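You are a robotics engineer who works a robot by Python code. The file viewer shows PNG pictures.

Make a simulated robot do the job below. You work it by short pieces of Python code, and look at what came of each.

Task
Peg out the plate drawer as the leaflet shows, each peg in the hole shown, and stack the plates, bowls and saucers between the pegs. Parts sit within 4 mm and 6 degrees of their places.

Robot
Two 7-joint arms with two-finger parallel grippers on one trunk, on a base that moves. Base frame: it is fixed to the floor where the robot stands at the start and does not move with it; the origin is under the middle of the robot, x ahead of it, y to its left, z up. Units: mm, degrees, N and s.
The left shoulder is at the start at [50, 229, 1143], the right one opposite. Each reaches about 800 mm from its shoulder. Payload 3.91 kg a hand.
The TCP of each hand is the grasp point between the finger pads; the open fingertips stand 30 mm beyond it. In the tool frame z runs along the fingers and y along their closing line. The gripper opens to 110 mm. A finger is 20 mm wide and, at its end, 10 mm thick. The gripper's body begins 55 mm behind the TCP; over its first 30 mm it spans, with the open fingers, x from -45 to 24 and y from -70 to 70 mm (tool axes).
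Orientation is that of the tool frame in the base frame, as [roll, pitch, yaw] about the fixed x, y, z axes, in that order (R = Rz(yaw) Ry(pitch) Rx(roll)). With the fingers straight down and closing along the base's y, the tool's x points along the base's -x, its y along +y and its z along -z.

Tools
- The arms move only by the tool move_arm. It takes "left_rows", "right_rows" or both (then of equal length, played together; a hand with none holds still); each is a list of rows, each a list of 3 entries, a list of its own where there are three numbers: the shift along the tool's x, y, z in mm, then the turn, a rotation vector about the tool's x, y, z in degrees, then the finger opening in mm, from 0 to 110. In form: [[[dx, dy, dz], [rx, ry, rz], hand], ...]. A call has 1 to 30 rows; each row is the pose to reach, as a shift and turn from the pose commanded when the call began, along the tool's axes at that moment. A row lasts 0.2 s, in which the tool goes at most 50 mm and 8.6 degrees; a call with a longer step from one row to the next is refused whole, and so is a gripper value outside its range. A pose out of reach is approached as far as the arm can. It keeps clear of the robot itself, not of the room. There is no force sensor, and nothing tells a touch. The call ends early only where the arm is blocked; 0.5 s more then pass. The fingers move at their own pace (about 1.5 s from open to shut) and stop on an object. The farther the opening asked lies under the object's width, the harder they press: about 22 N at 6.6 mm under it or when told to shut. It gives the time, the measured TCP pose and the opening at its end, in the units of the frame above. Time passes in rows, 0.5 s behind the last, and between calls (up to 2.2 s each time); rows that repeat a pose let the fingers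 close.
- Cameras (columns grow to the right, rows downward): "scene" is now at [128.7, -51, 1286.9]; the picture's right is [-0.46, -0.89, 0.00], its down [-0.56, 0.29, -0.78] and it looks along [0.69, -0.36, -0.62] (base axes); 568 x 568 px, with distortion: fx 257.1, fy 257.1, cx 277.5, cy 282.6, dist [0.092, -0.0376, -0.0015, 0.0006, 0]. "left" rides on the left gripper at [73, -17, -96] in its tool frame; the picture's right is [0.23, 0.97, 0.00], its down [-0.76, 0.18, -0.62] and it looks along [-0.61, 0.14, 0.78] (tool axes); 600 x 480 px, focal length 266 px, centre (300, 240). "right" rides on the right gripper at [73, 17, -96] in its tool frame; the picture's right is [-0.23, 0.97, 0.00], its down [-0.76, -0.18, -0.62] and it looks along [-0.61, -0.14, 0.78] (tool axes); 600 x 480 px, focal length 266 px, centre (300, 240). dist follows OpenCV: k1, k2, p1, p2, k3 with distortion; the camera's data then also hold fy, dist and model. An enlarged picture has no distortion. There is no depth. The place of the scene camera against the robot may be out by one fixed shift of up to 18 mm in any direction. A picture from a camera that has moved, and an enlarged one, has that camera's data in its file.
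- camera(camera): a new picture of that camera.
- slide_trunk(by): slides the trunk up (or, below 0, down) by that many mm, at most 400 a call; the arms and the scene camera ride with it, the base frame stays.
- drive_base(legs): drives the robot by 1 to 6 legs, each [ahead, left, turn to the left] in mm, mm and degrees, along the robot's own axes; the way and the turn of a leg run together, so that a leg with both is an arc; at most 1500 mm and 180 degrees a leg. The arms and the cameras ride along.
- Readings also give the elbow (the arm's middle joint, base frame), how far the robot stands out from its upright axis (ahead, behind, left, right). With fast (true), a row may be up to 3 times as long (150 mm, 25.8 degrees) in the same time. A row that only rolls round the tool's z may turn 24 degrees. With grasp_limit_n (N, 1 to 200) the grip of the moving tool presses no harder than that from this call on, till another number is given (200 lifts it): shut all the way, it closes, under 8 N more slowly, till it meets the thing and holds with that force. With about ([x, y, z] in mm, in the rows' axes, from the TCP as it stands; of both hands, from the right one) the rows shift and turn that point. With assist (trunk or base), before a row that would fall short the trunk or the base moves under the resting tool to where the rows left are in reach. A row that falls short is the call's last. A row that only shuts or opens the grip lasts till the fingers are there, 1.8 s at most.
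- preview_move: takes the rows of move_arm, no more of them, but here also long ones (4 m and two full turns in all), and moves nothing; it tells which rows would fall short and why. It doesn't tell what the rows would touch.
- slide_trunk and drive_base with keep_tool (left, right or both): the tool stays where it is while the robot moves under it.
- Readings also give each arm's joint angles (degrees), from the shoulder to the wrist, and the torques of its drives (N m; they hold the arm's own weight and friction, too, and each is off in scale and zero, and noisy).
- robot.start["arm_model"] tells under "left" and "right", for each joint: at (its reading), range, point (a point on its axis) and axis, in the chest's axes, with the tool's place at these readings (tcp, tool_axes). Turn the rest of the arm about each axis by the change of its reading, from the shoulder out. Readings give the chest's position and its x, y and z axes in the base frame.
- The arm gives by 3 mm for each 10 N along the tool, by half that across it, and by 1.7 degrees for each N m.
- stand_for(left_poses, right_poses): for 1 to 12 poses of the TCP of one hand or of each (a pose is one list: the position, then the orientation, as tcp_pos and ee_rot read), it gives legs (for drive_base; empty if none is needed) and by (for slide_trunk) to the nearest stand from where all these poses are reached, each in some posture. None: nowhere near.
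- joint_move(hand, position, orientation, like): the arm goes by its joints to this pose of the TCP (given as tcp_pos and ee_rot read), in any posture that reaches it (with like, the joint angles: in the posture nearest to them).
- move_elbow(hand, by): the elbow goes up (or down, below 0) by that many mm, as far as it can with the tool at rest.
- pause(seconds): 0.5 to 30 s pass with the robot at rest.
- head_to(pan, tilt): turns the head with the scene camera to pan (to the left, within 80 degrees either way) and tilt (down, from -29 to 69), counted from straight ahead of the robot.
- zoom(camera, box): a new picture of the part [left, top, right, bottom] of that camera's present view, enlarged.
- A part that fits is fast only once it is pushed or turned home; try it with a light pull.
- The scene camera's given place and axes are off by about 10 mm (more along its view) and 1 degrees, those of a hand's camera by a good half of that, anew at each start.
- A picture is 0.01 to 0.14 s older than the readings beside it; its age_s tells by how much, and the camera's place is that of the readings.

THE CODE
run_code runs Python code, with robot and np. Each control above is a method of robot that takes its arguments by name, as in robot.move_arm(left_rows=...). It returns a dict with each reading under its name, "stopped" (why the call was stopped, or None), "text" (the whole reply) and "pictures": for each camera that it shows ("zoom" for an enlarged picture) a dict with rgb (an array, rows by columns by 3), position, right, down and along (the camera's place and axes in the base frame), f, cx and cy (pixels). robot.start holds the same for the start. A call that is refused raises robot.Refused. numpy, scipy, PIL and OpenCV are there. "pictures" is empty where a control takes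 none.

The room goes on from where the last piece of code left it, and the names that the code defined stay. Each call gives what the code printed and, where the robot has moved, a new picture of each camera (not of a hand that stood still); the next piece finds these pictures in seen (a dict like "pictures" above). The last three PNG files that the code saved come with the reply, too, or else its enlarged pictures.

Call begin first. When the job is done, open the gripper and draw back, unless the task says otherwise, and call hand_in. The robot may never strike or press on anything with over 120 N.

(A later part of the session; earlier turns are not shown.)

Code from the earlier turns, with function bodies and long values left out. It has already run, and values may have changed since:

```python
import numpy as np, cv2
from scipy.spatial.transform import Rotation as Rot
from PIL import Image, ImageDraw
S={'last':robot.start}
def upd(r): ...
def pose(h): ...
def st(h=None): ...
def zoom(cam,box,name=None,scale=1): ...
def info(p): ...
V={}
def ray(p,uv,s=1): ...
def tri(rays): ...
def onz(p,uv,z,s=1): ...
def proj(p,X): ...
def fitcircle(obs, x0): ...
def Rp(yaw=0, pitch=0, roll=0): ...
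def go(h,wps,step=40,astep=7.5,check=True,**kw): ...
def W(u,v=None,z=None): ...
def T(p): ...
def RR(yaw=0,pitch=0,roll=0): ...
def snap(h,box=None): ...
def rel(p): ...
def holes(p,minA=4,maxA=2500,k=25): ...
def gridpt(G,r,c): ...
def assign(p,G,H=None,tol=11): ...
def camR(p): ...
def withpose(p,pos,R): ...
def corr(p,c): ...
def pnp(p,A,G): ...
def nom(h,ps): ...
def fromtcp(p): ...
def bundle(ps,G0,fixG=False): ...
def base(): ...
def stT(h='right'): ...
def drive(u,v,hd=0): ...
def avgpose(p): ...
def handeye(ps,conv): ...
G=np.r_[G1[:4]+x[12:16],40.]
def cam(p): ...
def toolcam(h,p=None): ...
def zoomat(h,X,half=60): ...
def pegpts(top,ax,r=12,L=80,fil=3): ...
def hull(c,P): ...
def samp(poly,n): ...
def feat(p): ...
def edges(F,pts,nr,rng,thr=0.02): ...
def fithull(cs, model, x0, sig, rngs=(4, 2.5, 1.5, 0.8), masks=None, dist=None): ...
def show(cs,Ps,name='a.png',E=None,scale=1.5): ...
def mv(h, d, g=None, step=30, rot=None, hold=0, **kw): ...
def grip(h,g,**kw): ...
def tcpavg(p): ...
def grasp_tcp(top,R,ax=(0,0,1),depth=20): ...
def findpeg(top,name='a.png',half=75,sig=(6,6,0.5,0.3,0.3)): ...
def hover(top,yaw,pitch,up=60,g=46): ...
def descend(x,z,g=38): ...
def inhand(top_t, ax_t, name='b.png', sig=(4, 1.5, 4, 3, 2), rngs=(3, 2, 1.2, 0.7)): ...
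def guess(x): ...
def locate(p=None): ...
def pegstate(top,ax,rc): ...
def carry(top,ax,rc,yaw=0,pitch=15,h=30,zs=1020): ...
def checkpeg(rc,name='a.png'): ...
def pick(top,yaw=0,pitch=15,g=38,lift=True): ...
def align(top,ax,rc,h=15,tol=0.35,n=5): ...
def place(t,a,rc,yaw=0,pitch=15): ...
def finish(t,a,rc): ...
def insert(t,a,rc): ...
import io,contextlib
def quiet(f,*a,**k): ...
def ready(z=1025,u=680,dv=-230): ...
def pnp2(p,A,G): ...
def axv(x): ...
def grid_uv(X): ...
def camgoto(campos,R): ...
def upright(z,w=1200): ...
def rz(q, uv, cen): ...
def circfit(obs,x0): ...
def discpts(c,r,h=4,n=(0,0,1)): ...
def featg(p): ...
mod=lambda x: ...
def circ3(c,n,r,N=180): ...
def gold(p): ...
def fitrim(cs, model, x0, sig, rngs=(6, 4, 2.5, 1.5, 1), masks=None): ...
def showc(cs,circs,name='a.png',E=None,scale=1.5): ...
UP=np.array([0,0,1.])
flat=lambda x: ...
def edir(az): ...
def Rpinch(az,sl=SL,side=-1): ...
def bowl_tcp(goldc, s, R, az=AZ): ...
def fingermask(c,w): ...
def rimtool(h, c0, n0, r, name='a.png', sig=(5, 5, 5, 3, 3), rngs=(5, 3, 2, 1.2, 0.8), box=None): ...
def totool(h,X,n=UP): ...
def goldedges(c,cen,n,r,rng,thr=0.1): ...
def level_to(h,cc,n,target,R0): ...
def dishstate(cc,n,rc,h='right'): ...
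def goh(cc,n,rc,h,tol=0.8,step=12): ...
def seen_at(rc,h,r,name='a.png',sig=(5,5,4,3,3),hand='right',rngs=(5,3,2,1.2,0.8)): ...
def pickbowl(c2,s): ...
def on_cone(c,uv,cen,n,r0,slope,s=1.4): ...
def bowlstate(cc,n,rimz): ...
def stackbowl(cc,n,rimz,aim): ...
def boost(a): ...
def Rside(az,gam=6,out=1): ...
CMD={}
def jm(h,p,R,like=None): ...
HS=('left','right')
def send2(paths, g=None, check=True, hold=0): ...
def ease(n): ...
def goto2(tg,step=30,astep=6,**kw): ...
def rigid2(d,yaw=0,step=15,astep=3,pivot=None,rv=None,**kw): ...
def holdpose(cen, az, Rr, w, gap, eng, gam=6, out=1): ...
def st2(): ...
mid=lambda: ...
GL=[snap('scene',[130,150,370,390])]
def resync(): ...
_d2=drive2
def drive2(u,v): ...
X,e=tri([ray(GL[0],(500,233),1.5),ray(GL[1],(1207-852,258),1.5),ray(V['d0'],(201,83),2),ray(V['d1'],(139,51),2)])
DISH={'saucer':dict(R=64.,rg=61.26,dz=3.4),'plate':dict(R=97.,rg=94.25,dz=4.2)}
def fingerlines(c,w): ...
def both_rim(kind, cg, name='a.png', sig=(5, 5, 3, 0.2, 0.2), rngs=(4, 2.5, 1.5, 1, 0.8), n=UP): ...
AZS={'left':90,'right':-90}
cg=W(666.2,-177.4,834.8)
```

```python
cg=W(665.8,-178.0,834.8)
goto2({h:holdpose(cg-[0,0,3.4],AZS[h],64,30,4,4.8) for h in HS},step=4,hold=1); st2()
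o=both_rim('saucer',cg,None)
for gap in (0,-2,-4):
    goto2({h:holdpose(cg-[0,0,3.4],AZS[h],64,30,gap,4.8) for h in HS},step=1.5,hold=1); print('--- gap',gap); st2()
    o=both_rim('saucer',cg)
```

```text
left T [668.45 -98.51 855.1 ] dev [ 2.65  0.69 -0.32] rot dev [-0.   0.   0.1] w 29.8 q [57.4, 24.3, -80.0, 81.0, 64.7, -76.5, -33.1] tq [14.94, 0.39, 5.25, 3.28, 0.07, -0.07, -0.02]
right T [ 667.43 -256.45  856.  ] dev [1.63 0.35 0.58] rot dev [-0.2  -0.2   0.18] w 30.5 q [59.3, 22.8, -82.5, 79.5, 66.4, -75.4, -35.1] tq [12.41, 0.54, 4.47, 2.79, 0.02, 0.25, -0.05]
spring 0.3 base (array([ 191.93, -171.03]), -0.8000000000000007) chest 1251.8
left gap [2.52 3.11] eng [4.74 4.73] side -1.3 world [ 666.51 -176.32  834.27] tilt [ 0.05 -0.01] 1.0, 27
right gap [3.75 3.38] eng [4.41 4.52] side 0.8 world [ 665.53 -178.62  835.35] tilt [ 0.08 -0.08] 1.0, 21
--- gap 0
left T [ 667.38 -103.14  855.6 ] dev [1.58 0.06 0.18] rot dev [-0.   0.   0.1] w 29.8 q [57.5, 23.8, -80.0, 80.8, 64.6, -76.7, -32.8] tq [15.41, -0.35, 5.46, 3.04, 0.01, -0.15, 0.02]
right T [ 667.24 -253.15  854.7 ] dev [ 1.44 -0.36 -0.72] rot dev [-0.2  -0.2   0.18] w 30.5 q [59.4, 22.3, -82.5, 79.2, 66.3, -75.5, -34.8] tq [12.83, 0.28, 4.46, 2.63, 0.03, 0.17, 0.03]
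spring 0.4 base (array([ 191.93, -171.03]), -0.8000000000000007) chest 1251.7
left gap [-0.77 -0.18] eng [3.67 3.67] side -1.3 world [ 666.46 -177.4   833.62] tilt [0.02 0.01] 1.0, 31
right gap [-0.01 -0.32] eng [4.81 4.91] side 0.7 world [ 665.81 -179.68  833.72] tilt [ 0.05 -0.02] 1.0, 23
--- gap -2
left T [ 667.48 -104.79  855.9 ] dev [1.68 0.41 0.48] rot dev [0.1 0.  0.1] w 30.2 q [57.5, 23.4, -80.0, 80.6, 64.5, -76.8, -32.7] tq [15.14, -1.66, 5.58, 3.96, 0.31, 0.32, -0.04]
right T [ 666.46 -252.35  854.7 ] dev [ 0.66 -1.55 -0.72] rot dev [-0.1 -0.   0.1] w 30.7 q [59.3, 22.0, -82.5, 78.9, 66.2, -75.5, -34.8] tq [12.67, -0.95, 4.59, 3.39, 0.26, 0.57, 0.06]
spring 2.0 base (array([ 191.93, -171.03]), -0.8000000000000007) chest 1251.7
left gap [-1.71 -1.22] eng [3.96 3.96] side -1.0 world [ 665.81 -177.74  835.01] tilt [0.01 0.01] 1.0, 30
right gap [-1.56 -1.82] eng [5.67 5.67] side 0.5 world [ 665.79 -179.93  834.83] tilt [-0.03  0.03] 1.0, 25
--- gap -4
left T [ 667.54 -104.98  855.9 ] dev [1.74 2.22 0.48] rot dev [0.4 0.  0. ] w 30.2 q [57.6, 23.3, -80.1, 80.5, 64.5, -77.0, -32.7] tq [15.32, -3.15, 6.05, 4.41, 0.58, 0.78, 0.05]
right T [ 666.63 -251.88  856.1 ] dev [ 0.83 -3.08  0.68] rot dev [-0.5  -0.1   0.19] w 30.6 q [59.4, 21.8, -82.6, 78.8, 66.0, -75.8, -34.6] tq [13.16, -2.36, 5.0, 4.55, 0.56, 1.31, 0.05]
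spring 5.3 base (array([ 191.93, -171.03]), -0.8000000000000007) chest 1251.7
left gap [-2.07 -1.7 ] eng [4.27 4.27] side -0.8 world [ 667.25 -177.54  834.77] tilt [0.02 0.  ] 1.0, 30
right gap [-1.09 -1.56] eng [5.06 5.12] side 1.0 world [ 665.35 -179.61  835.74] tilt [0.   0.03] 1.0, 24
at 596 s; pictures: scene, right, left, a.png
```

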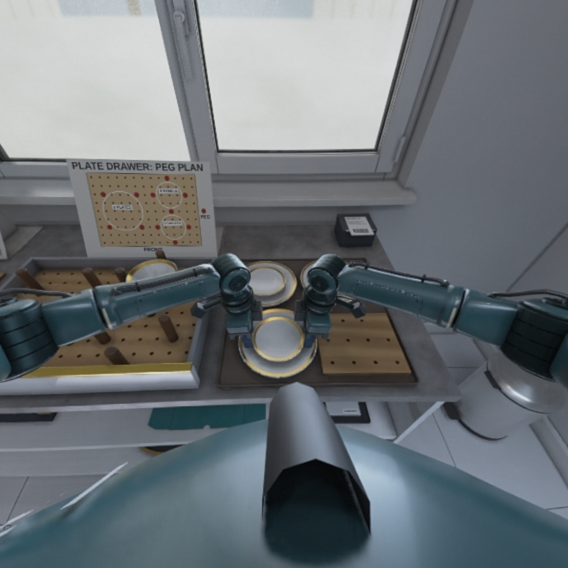

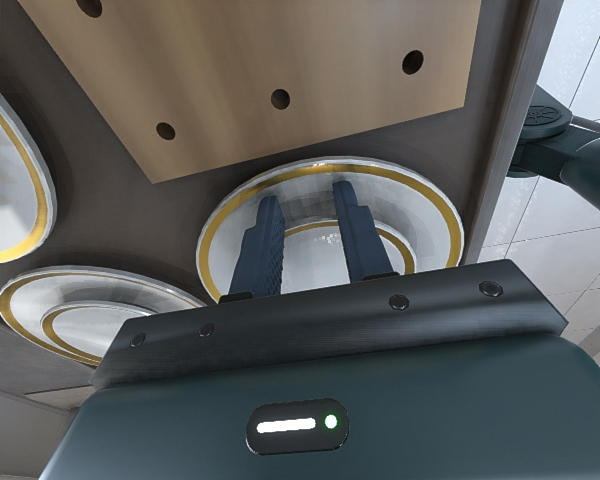

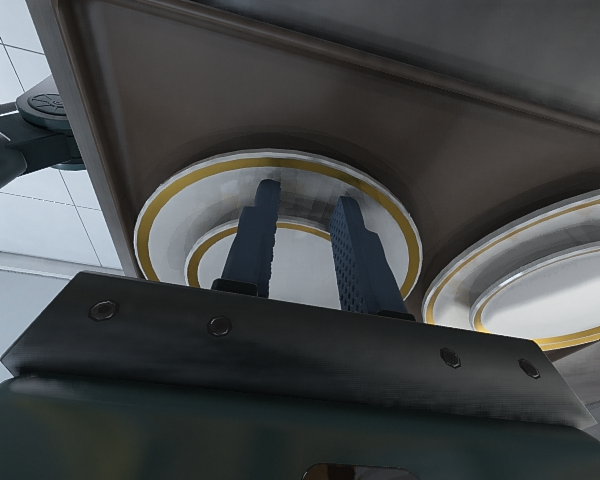

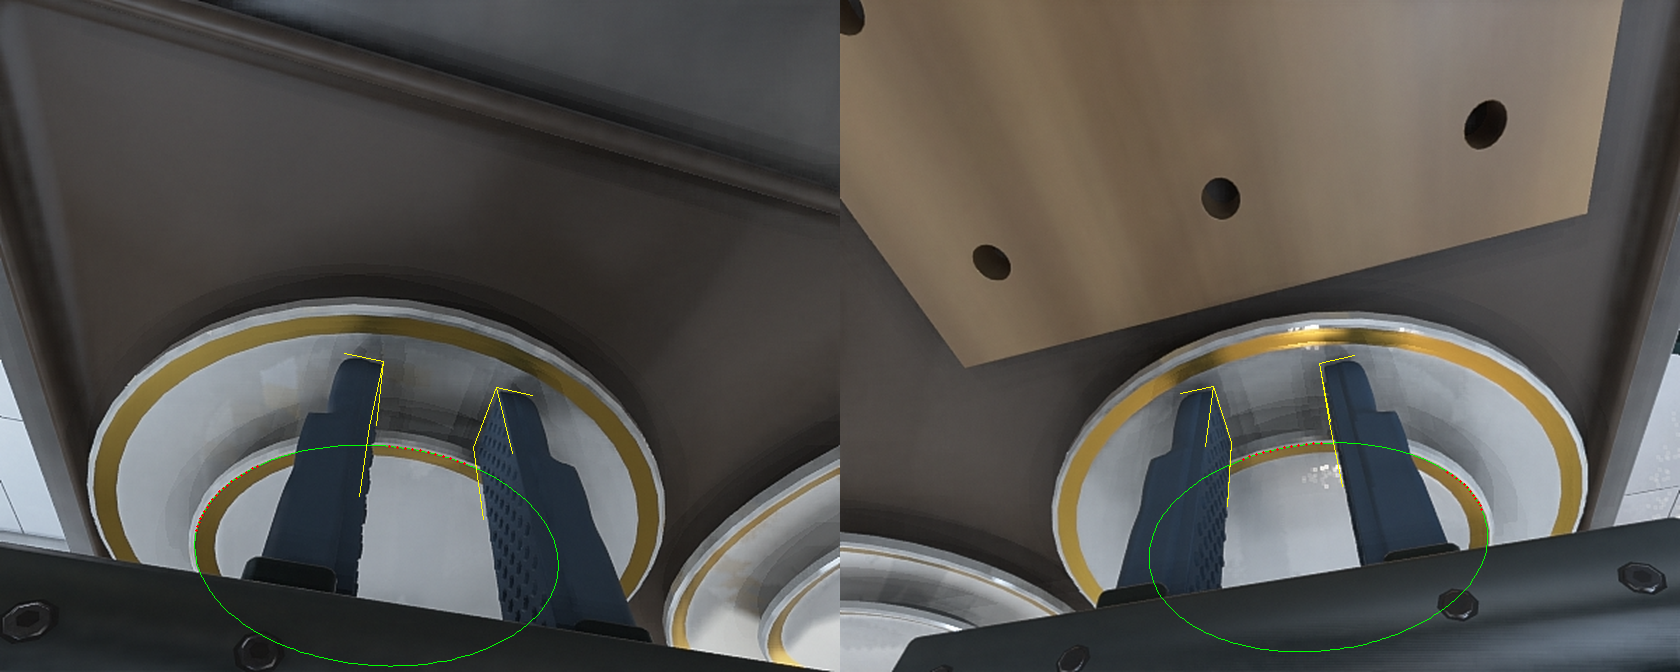

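```python
goto2({h:holdpose(cg-[0,0,3.4],AZS[h],64,30,-5.5,4.8) for h in HS},step=1.5,hold=1); st2()
o0=both_rim('saucer',cg,None)
rigid2([0,0,5],step=2,hold=1); st2()
o=both_rim('saucer',cg+[0,0,5],None)
upd(robot.pause(seconds=4))
o=both_rim('saucer',cg+[0,0,5],'a.png')
zz=zoomat('scene',cg,45); Image.fromarray(zz['rgb']).resize((1000,1000),Image.LANCZOS).save('b.png')
```

```text
left T [ 667.6  -105.17  856.  ] dev [1.8  3.53 0.58] rot dev [ 0.7   0.1  -0.11] w 30.1 q [57.7, 23.1, -80.1, 80.3, 64.4, -77.3, -32.6] tq [15.1, -5.17, 6.27, 4.96, 0.92, 1.4, 0.11]
right T [ 666.85 -251.6   855.9 ] dev [ 1.05 -4.3   0.48] rot dev [-0.9  -0.1  -0.01] w 30.6 q [59.5, 21.6, -82.7, 78.6, 65.9, -76.1, -34.5] tq [13.03, -4.01, 5.57, 5.35, 0.95, 2.13, 0.0]
spring 7.8 base (array([ 191.93, -171.03]), -0.8000000000000007) chest 1251.8
left gap [-2.05 -1.7 ] eng [4.12 4.17] side -0.7 world [ 666.69 -178.12  835.5 ] tilt [0.05 0.02] 1.0, 30
right gap [-1.14 -1.65] eng [5.14 5.19] side 1.0 world [ 665.12 -179.35  835.06] tilt [0.04 0.02] 1.0, 25
left T [ 667.86 -104.99  860.3 ] dev [ 2.06  3.72 -0.12] rot dev [ 0.8   0.1  -0.11] w 30.1 q [57.9, 23.2, -80.1, 80.8, 64.5, -77.8, -32.3] tq [15.65, -5.14, 6.87, 4.85, 0.96, 1.47, 0.13]
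right T [ 667.05 -250.9   860.2 ] dev [ 1.25 -3.61 -0.22] rot dev [-0.7 -0.   0.1] w 30.6 q [59.8, 22.0, -82.5, 79.6, 66.0, -76.6, -34.0] tq [12.8, -3.22, 5.68, 5.91, 0.9, 1.94, 0.02]
spring 7.3 base (array([ 191.93, -171.03]), -0.8000000000000007) chest 1251.7
left gap [-2.33 -1.95] eng [4.67 4.72] side -0.8 world [ 666.78 -177.28  839.32] tilt [0.02 0.03] 1.0, 29
right gap [-1.18 -1.66] eng [5.21 5.21] side 1.0 world [ 665.5  -178.99  839.67] tilt [-0.07  0.06] 1.0, 24
left gap [-2.44 -2.09] eng [4.85 4.9 ] side -0.7 world [ 666.95 -177.23  839.47] tilt [0.01 0.04] 1.0, 29
right gap [-0.98 -1.49] eng [4.97 4.96] side 1.0 world [ 665.57 -178.82  839.48] tilt [-0.06  0.06] 1.0, 25
at 601 s; pictures: scene, right, left, a.png, b.png
```

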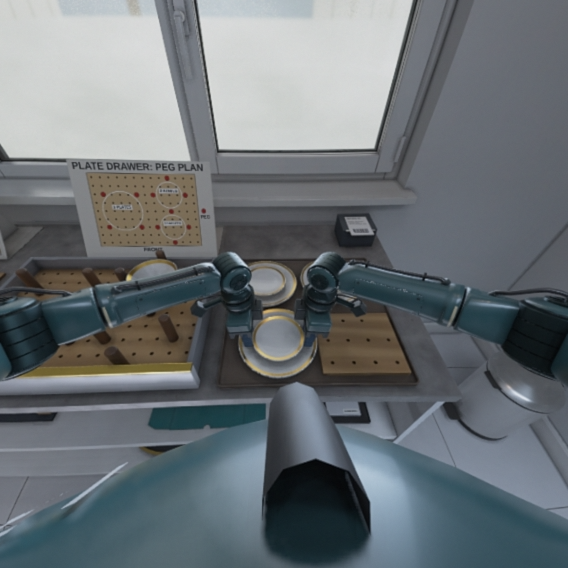

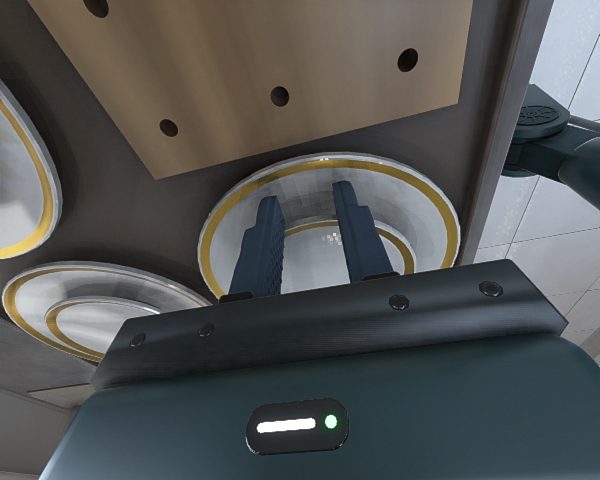

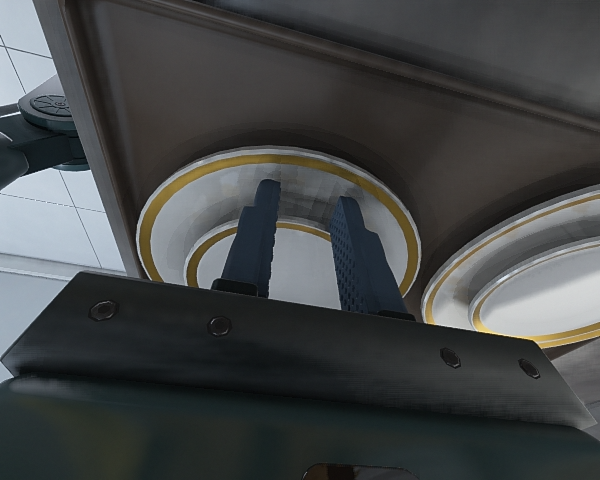

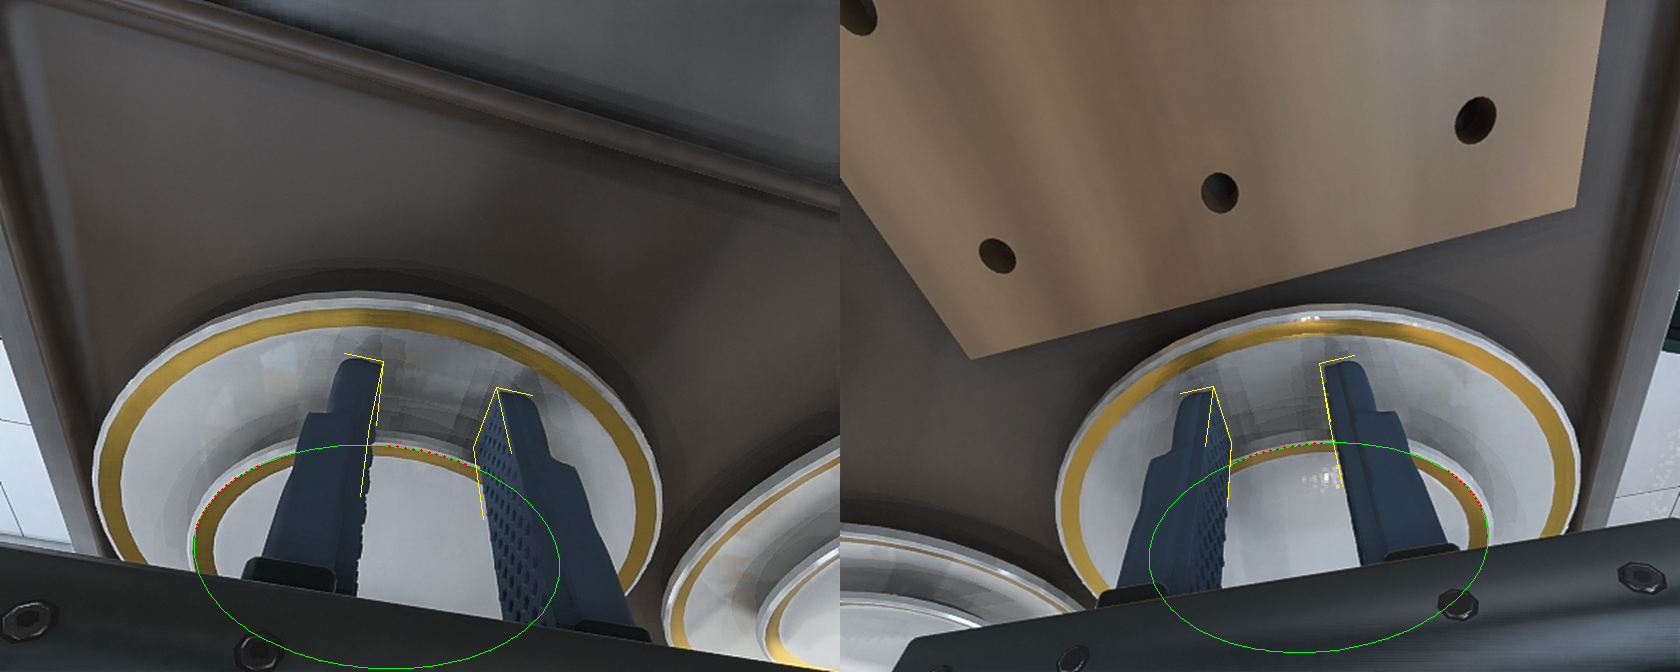

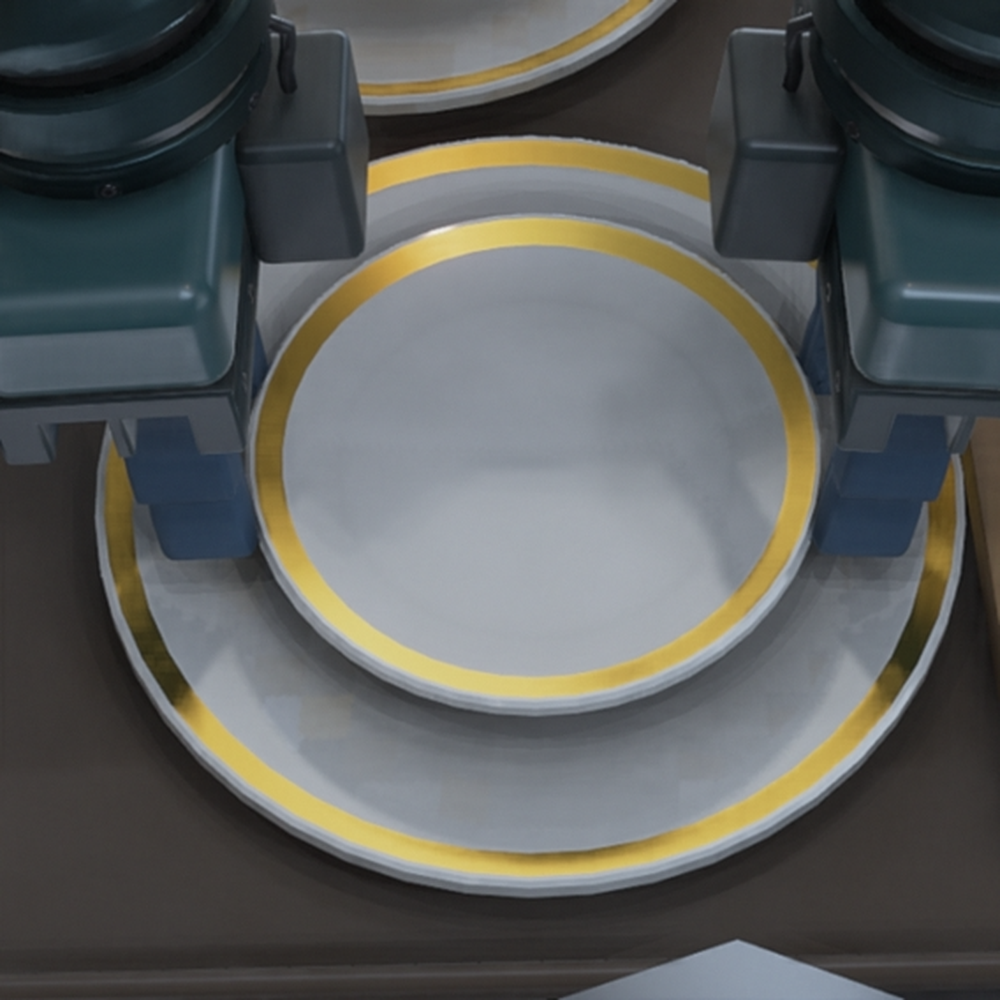

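```python
def dishpos():
    # dish's band centre predicted from both hands
    return np.mean([pose(h)[0]+pose(h)[1].apply(INH[h]) for h in HS],0)
INH={h:o[h]['c'] for h in HS}
rigid2([0,0,0],yaw=45,astep=2.5,hold=1); st2()
o=both_rim('saucer',dishpos(),None)
b,_=base(); drive2(b[0],b[1]+6); st2()
o=both_rim('saucer',dishpos(),'a.png')
```

```text
left T [ 616.14 -126.54  857.5 ] dev [-0.66  2.46 -2.92] rot dev [ 0.43  0.56 -0.41] w 30.1 q [50.6, 23.5, -76.9, 93.7, 52.2, -83.2, 22.5] tq [16.26, -2.09, 8.03, 4.63, -0.94, 1.47, 0.17]
right T [ 719.15 -231.54  861.5 ] dev [ 4.35 -4.54  1.08] rot dev [-0.49 -0.49  0.  ] w 30.6 q [65.2, 9.7, -84.7, 55.9, 74.4, -77.1, -90.0] tq [11.98, -3.22, 3.96, 5.59, 1.51, -0.04, 0.04]
spring 8.5 base (array([ 191.93, -171.03]), -0.8000000000000007) chest 1251.1
left gap [-4.69 -4.92] eng [7.83 7.87] side 0.5 world [ 664.76 -175.65  841.15] tilt [ 0.02 -0.04] 1.0, 28
right gap [-1.02 -1.45] eng [4.96 4.96] side 0.9 world [ 666.36 -180.89  840.65] tilt [-0.08  0.01] 1.0, 24
left T [ 616.34 -120.19  858.3 ] dev [-2.27  3.51 -2.12] rot dev [ 0.43  0.56 -0.2 ] w 30.1 q [50.6, 23.6, -76.9, 93.8, 52.2, -83.2, 22.6] tq [16.34, -2.41, 7.77, 4.22, -0.86, 1.45, 0.13]
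right T [ 718.53 -225.55  862.2 ] dev [ 2.27 -3.51  1.78] rot dev [-0.5  -0.49  0.2 ] w 30.6 q [65.2, 9.7, -84.7, 55.9, 74.4, -77.1, -90.0] tq [12.01, -3.47, 3.97, 5.14, 1.45, -0.08, 0.01]
spring 8.2 base (array([ 193.97, -171.86]), -1.1000000000000014) chest 1252.0
left gap [-4.42 -4.63] eng [7.39 7.43] side 0.4 world [ 665.3  -169.98  840.85] tilt [-0.    0.01] 1.0, 28
right gap [-0.76 -1.23] eng [4.62 4.62] side 1.0 world [ 665.64 -175.37  840.52] tilt [-0.06  0.02] 1.0, 24
at 607 s; pictures: scene, right, left, a.png
```

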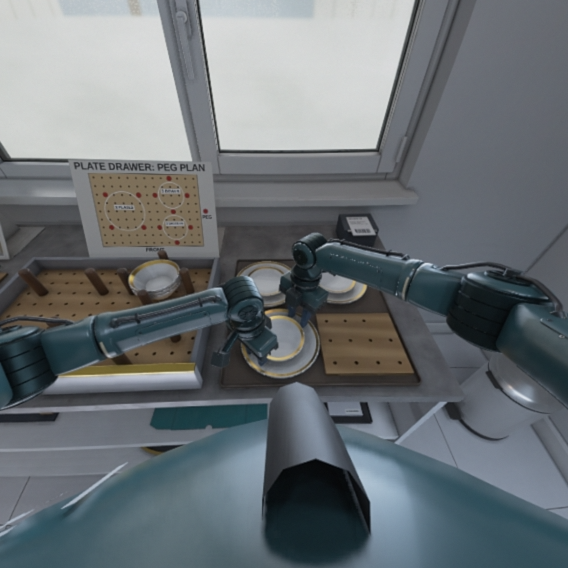

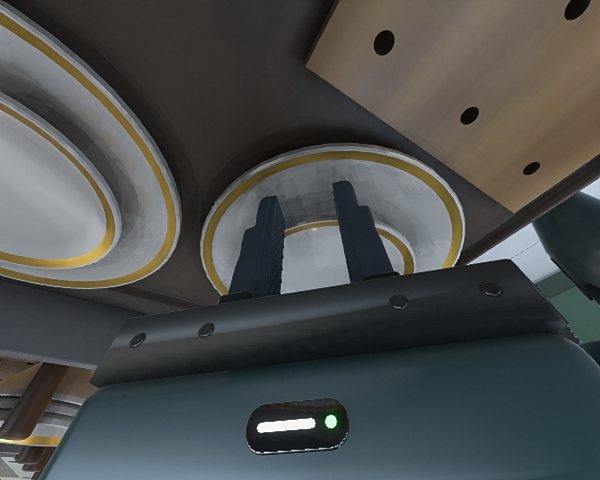

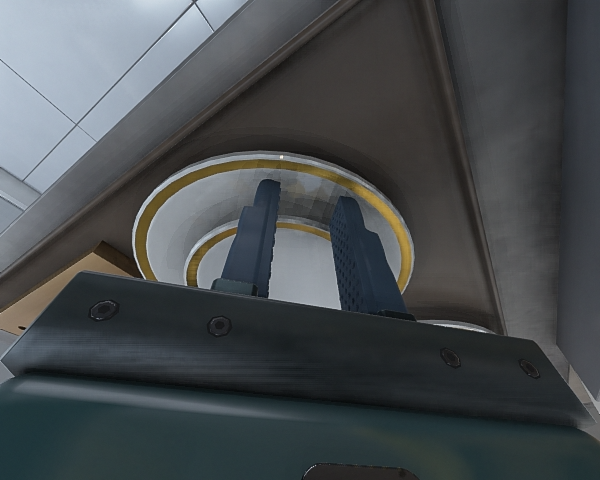

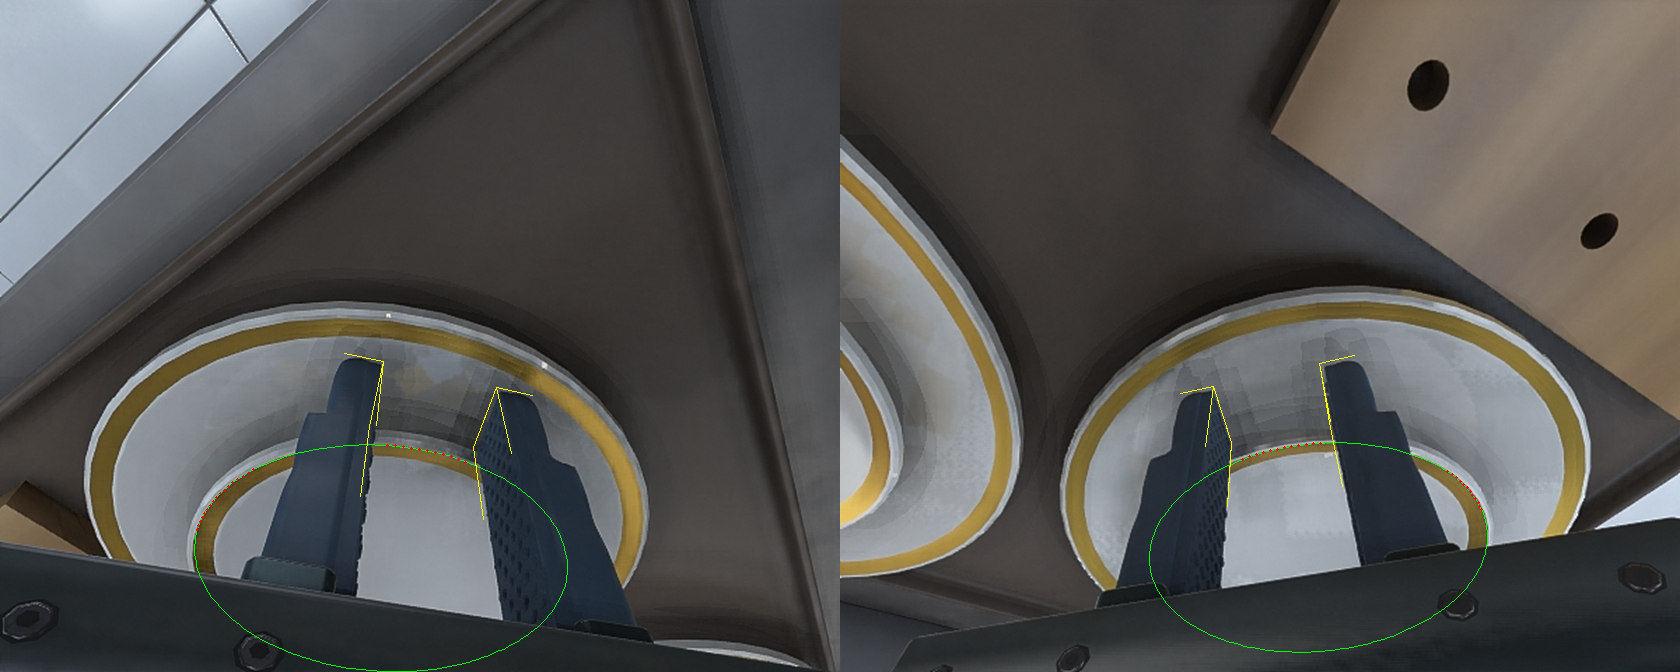

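```python
def contact(h,pos=None,R=None,eng=4.8):
    if pos is None: pos,R=pose(h)
    return pos+R.apply([-10,0,30-eng])
def level2(dz=None):
    if dz is None: dz=contact('left')[2]-contact('right')[2]
    print('left-right height %.1f'%dz)
    if abs(dz)>1.2: goto2({'left':(CMD['left'][0]-[0,0,dz/2],CMD['left'][1]),'right':(CMD['right'][0]+[0,0,dz/2],CMD['right'][1])},step=2,hold=1)
def slipcheck(kind):
    # image row of the gold edge between the fingers, both hands
    out=[]
    for h in HS:
        z=snap(h,[270,190,350,254]); g=gold(z); col=g[:,270:330].mean(1); 
        col=np.convolve(col,np.ones(3)/3,'same'); k=np.argmax(col>0.5*(col[5:-5].max()+np.median(col)))
        out.append(round(190+k/7.5,1))
    print('band row',out); return out
slipcheck('saucer'); level2(-3.9); slipcheck('saucer')
rigid2([0,0,105],step=15,hold=1); st2(); slipcheck('saucer')
```

```text
band row [np.float64(226.9), np.float64(224.1)]
left-right height -3.9
band row [np.float64(227.1), np.float64(224.0)]
left T [ 615.51 -120.87  965.9 ] dev [-3.1   2.83 -1.47] rot dev [ 0.64  0.77 -0.1 ] w 30.2 q [58.4, 24.5, -70.1, 103.6, 60.8, -96.7, 26.8] tq [16.54, -2.82, 8.34, 2.76, -1.16, 1.95, 0.05]
right T [ 718.34 -225.61  963.8 ] dev [ 2.08 -3.57  0.33] rot dev [-0.71 -0.71  0.1 ] w 31.0 q [72.8, 14.2, -79.9, 67.8, 77.4, -88.4, -83.9] tq [12.98, -4.01, 4.92, 6.06, 1.97, 0.32, 0.03]
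spring 8.1 base (array([ 193.97, -171.86]), -1.1000000000000014) chest 1252.0
band row [np.float64(226.9), np.float64(223.9)]
at 610 s; pictures: scene, right, left, 1086_zoom.png, 1089_zoom.png, 1090_zoom.png
```

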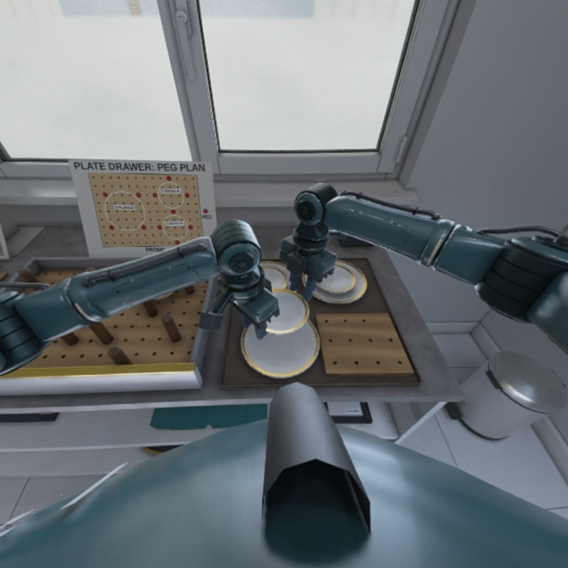

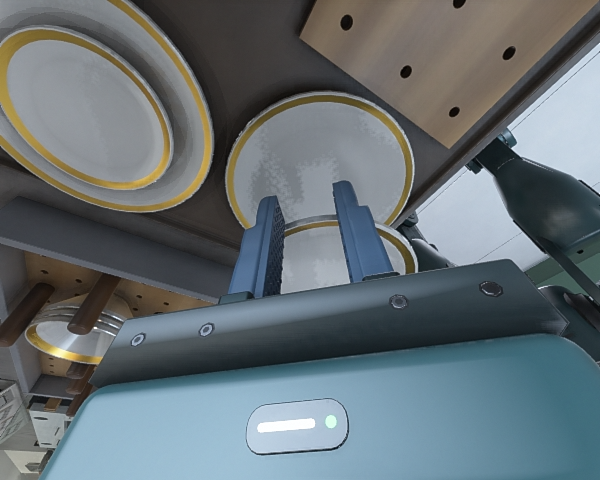

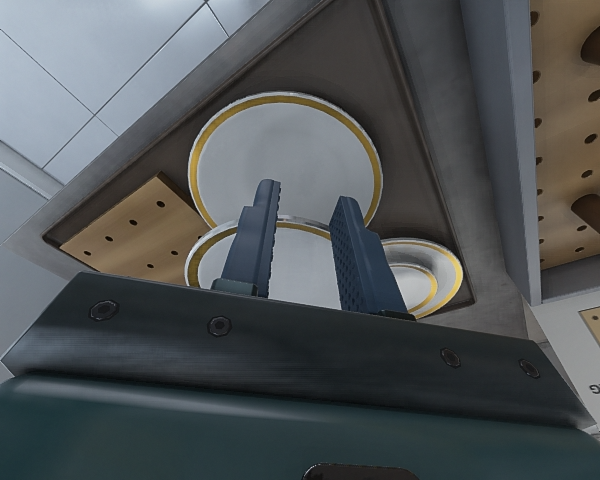

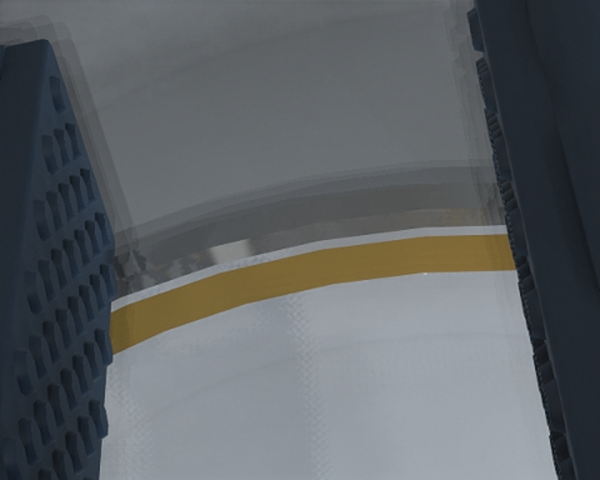

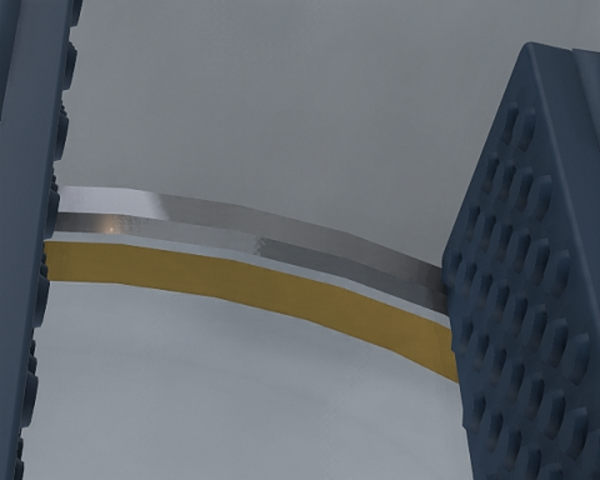

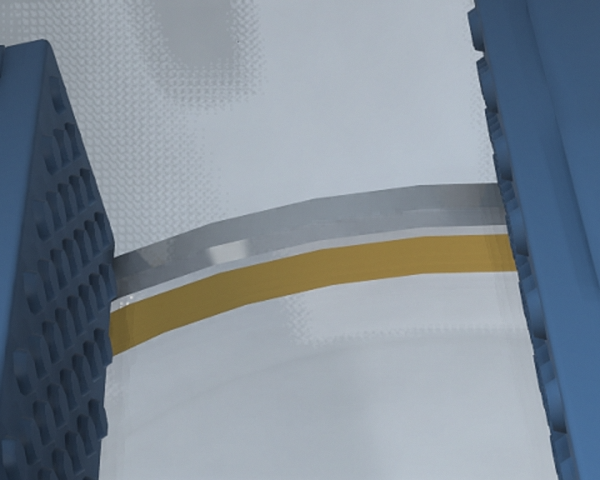

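```python
def where2(rc,verbose=True):
    P={};info_=[]
    for h in HS:
        p=snap(h)
        try:
            pos,R,m,e,k=locate(p)
            if k<5 or e>0.4: raise ValueError
        except Exception: pos,R=tcpavg(p); e,k=-1,0
        P[h]=contact(h,pos,R); info_.append((round(float(e),2),int(k)))
    d=T((P['left']+P['right'])/2-gridpt(G,*rc)); dz=P['left'][2]-P['right'][2]
    if verbose: print('centre off',d[:2],'grip height %.1f'%d[2],'L-R %.1f'%dz,'span %.1f'%np.linalg.norm(P['left']-P['right']),info_)
    return d,dz
def steer(rc,h,step=10,off=(0,0)):
    d,dz=where2(rc); e=np.array([off[0]-d[0],off[1]-d[1],h-d[2]]); 
    if abs(dz)<1: dz=0
    lat=W(e[0],e[1],0); n=max(1,int(np.ceil(abs(e[2])/step))); nl=int(np.ceil(np.linalg.norm(lat)/5)); P={}
    for hh,s in (('left',-1),('right',1)):
        p,R=CMD[hh]; p1=p+lat+[0,0,s*dz/2]
        P[hh]=[(p+(p1-p)*t,R) for t in ease(max(nl,1))]+[(p1+[0,0,e[2]*t],R) for t in ease(n)]
    send2(P,hold=1)
c=T((contact('left')+contact('right'))/2); tgt=T(gridpt(G,6,9)); b,_=base(); print(c,tgt)
drive2(b[0]+tgt[0]-c[0],b[1]+tgt[1]-c[1]); st2(); slipcheck('saucer')
steer((6,9),112); where2((6,9))
upd(robot.head_to(pan=0,tilt=48))
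zz=zoomat('scene',gridpt(G,6,9)+[0,0,80],70); Image.fromarray(zz['rgb']).resize((900,900),Image.LANCZOS).save('b.png')
```

```text
[ 666.89 -173.27  940.62] [674.82 160.24 819.87]
left T [624.66 219.44 966.5 ] dev [-2.4   3.44 -0.87] rot dev [ 0.64  0.77 -0.15] w 30.2 q [58.5, 24.4, -70.1, 103.5, 60.9, -96.7, 26.7] tq [16.66, -2.63, 8.2, 2.69, -1.2, 2.0, 0.12]
right T [727.2  114.29 964.7 ] dev [ 2.4  -3.44  1.23] rot dev [-0.71 -0.71  0.15] w 31.0 q [72.9, 14.2, -79.9, 67.8, 77.5, -88.4, -83.9] tq [12.28, -4.14, 4.79, 5.84, 1.98, 0.36, 0.05]
spring 8.2 base (array([199.17, 177.06]), -1.0) chest 1252.5
band row [np.float64(208.5), np.float64(224.3)]
centre off [1.5 6.5] grip height 121.6 L-R 2.1 span 122.3 [(0.1, 34), (0.11, 33)]
centre off [0.57 0.03] grip height 112.7 L-R -1.0 span 122.1 [(0.14, 36), (0.1, 31)]
at 616 s; pictures: scene, right, left, b.png
```

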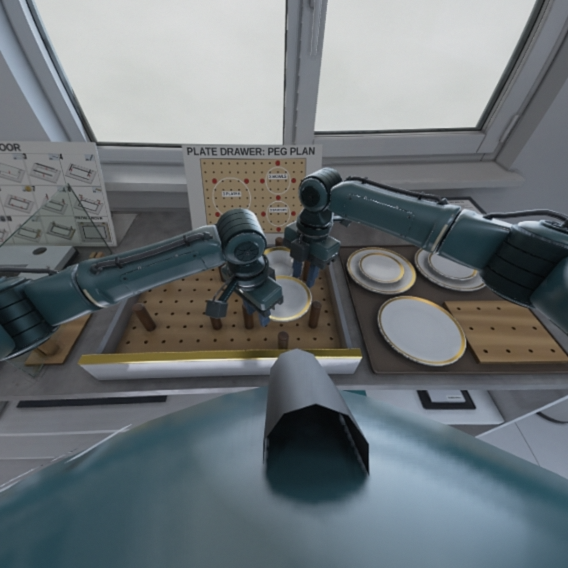

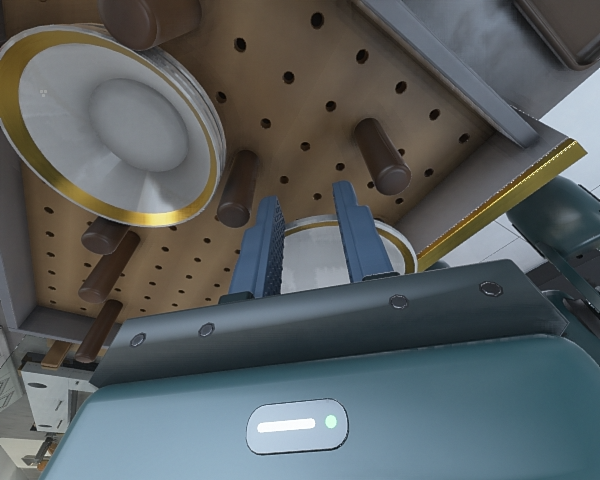

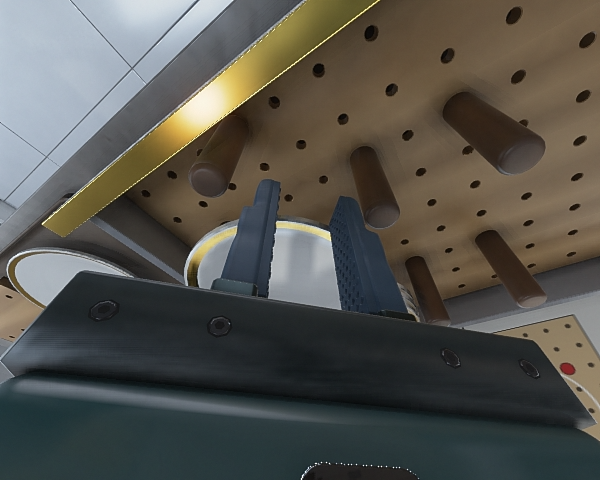

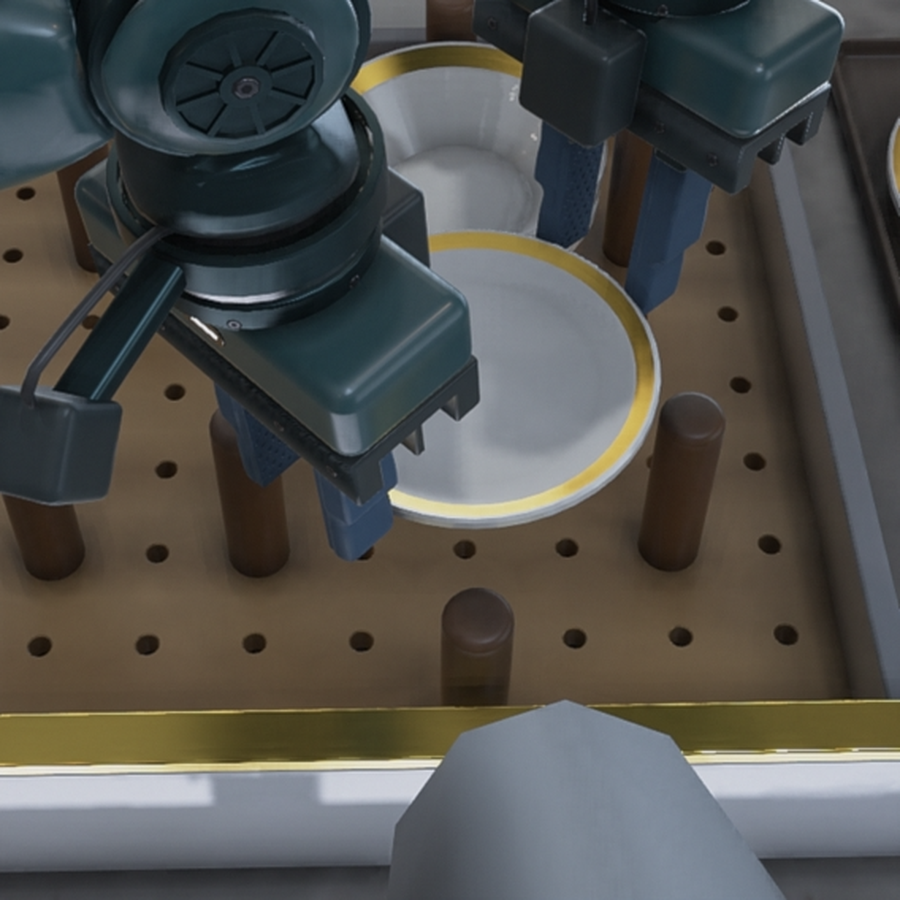

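```python
steer((6,9),92); steer((6,9),55); steer((6,9),24); d,dz=where2((6,9)); st2()
zz=zoomat('scene',gridpt(G,6,9)+[0,0,40],60); Image.fromarray(zz['rgb']).resize((900,900),Image.LANCZOS).save('b.png')
```

```text
centre off [0.49 0.44] grip height 112.4 L-R -1.1 span 122.2 [(0.09, 32), (0.14, 34)]
centre off [ 0.13 -0.99] grip height 92.6 L-R 0.8 span 122.0 [(0.1, 27), (0.12, 27)]
centre off [0.31 0.73] grip height 54.7 L-R 1.6 span 121.9 [(0.11, 21), (0.14, 19)]
centre off [-0.87 -0.39] grip height 23.3 L-R -1.1 span 122.1 [(0.11, 12), (0.09, 11)]
left T [620.93 212.3  866.4 ] dev [-3.7   2.98 -1.32] rot dev [ 0.57  0.7  -0.15] w 30.1 q [50.3, 22.4, -75.7, 94.4, 51.7, -85.3, 23.2] tq [16.36, -2.88, 7.95, 4.31, -1.04, 1.85, 0.12]
right T [725.73 108.28 866.5 ] dev [ 3.36 -2.77  0.08] rot dev [-0.57 -0.57  0.25] w 31.0 q [64.4, 11.5, -82.2, 58.8, 72.4, -79.0, -89.5] tq [11.3, -4.28, 4.12, 6.04, 1.72, 0.18, 0.04]
spring 9.1 base (array([199.17, 177.06]), -1.0) chest 1252.5
at 620 s; pictures: scene, right, left, b.png
```

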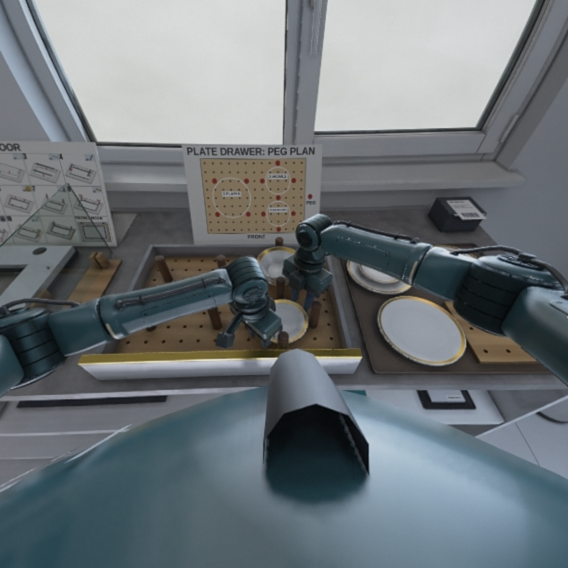

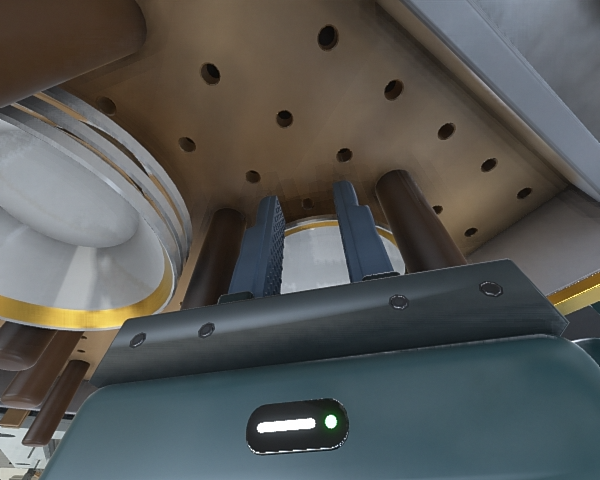

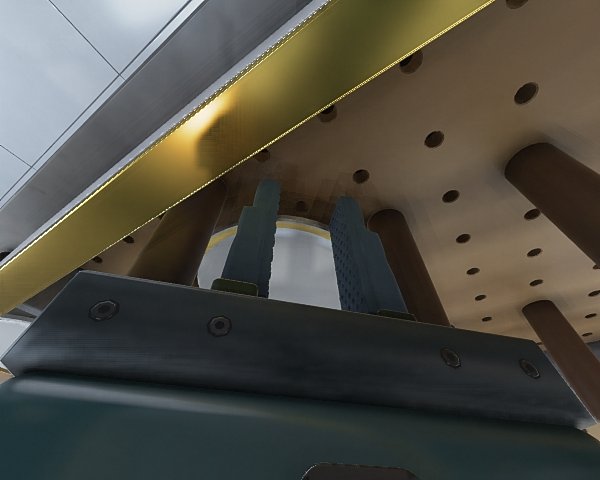

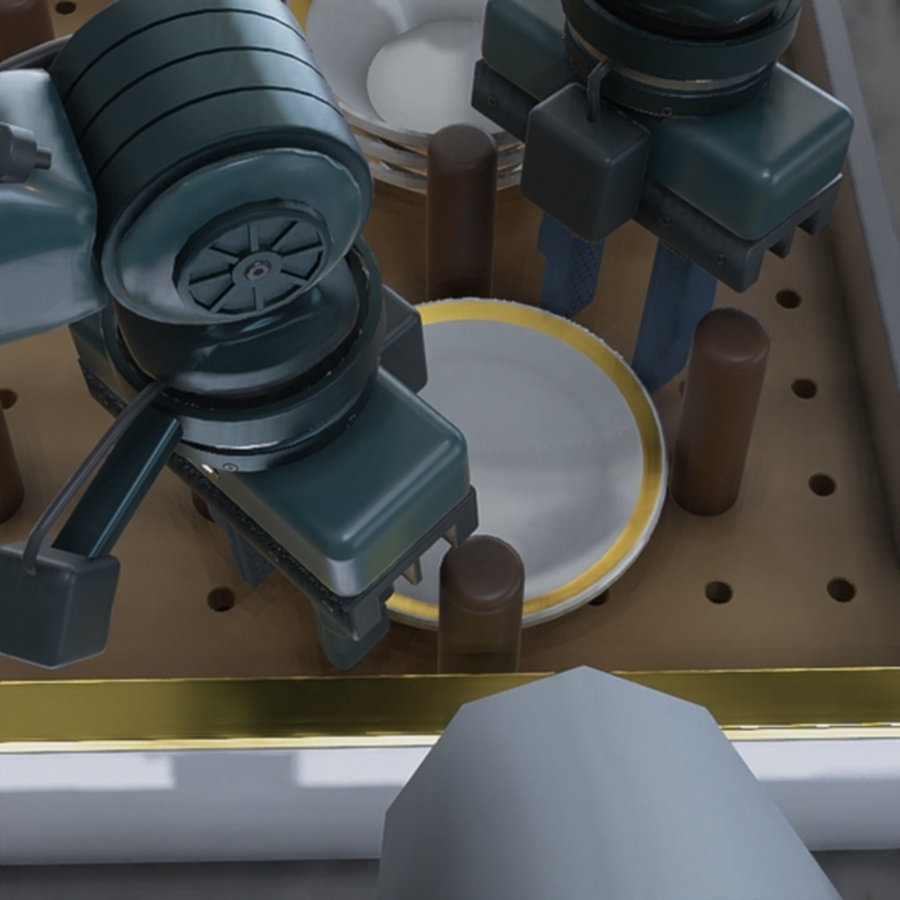

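```python
def tq(): return [round(S['last'][h+'_joint torques'][0],1) for h in HS]
steer((6,9),20); d,dz=where2((6,9)); base_=d[2]-(mid()[2]); 
for i in range(6):
    rigid2([0,0,-1.5],hold=1); d,dz=where2((6,9)); lag=d[2]-mid()[2]-base_; print('lag %.1f'%lag,tq())
    if lag>1.6: break
```

```text
centre off [-0.89 -0.38] grip height 23.3 L-R -1.1 span 122.0 [(0.11, 12), (0.15, 11)]
centre off [-0.57  0.37] grip height 20.0 L-R 0.1 span 122.2 [(0.13, 11), (0.17, 12)]
centre off [-0.04  0.31] grip height 18.5 L-R -0.1 span 122.2 [(0.11, 11), (0.17, 12)]
lag 0.0 [16.1, 11.4]
centre off [-0.1   0.29] grip height 17.4 L-R 1.4 span 122.2 [(0.08, 9), (0.15, 12)]
lag 0.4 [16.8, 11.5]
centre off [0.15 0.24] grip height 16.7 L-R 0.9 span 122.0 [(0.12, 11), (0.18, 12)]
lag 1.2 [15.1, 10.9]
centre off [0.22 0.21] grip height 16.4 L-R 1.2 span 122.1 [(0.08, 10), (0.15, 12)]
lag 2.4 [14.2, 10.8]
at 623 s; pictures: scene, right, left
```

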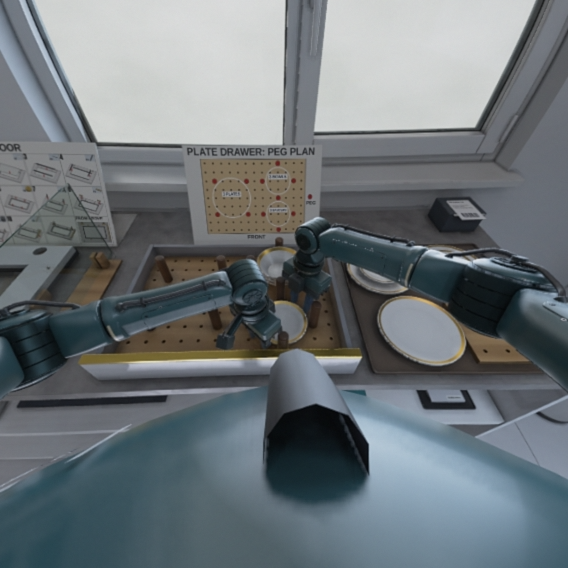

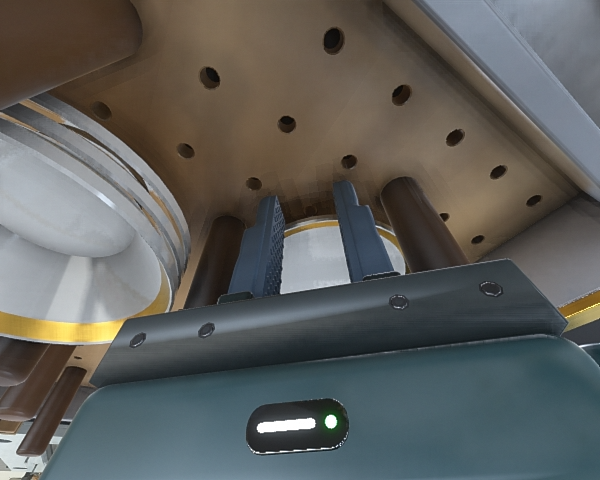

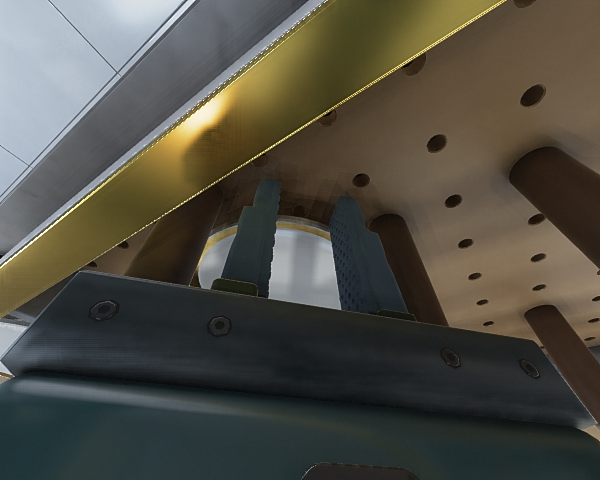

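```python
def spread(dr,dz=0,step=1.5):
    e=CMD['left'][0]-CMD['right'][0]; e[2]=0; e/=np.linalg.norm(e)
    goto2({'left':(CMD['left'][0]+e*dr+[0,0,dz],CMD['left'][1]),'right':(CMD['right'][0]-e*dr+[0,0,dz],CMD['right'][1])},step=step,hold=1)
spread(4,1.5); spread(4.5); st2()
rigid2([0,0,20],step=5); rigid2([0,0,100],step=25,hold=1)
for h,nm in zip(HS,'ab'): seen_at((6,9),20,61.26,nm+'.png',hand=h)
```

```text
left T [620.97 216.19 861.1 ] dev [1.44 0.46 0.66] rot dev [-0.07 -0.07  0.05] w 29.9 q [49.3, 23.6, -75.7, 95.3, 50.6, -83.8, 23.4] tq [13.02, -0.78, 5.26, 3.73, 0.03, -0.1, 0.0]
right T [729.05 106.7  858.3 ] dev [-0.2   1.29  0.21] rot dev [ 0.07 -0.21  0.43] w 30.3 q [63.7, 10.4, -81.8, 55.2, 72.9, -78.1, -92.3] tq [14.99, -0.33, 3.99, 2.16, 0.13, 0.11, -0.01]
spring -1.7 base (array([199.17, 177.06]), -1.0) chest 1252.5
left rim in tool [-62.6   -0.55 148.38] [-0.106, -0.005, -0.994] (0.96, 110) | world [673.97 160.69 840.38] tilt [-0.24 -0.21]
DISH at (6, 9) off [-0.39  0.68] band height 19.8 tilt [-0.12 -0.2 ] pnp 0.1 35
right rim in tool [-62.31  -0.72 147.24] [-0.106, 0.0, -0.994] (0.97, 105) | world [674.54 159.89 839.37] tilt [-0.12  0.08]
DISH at (6, 9) off [0.16 0.13] band height 19.6 tilt [-0.2   0.17] pnp 0.12 37
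at 627 s; pictures: scene, right, left, a.png, b.png
```

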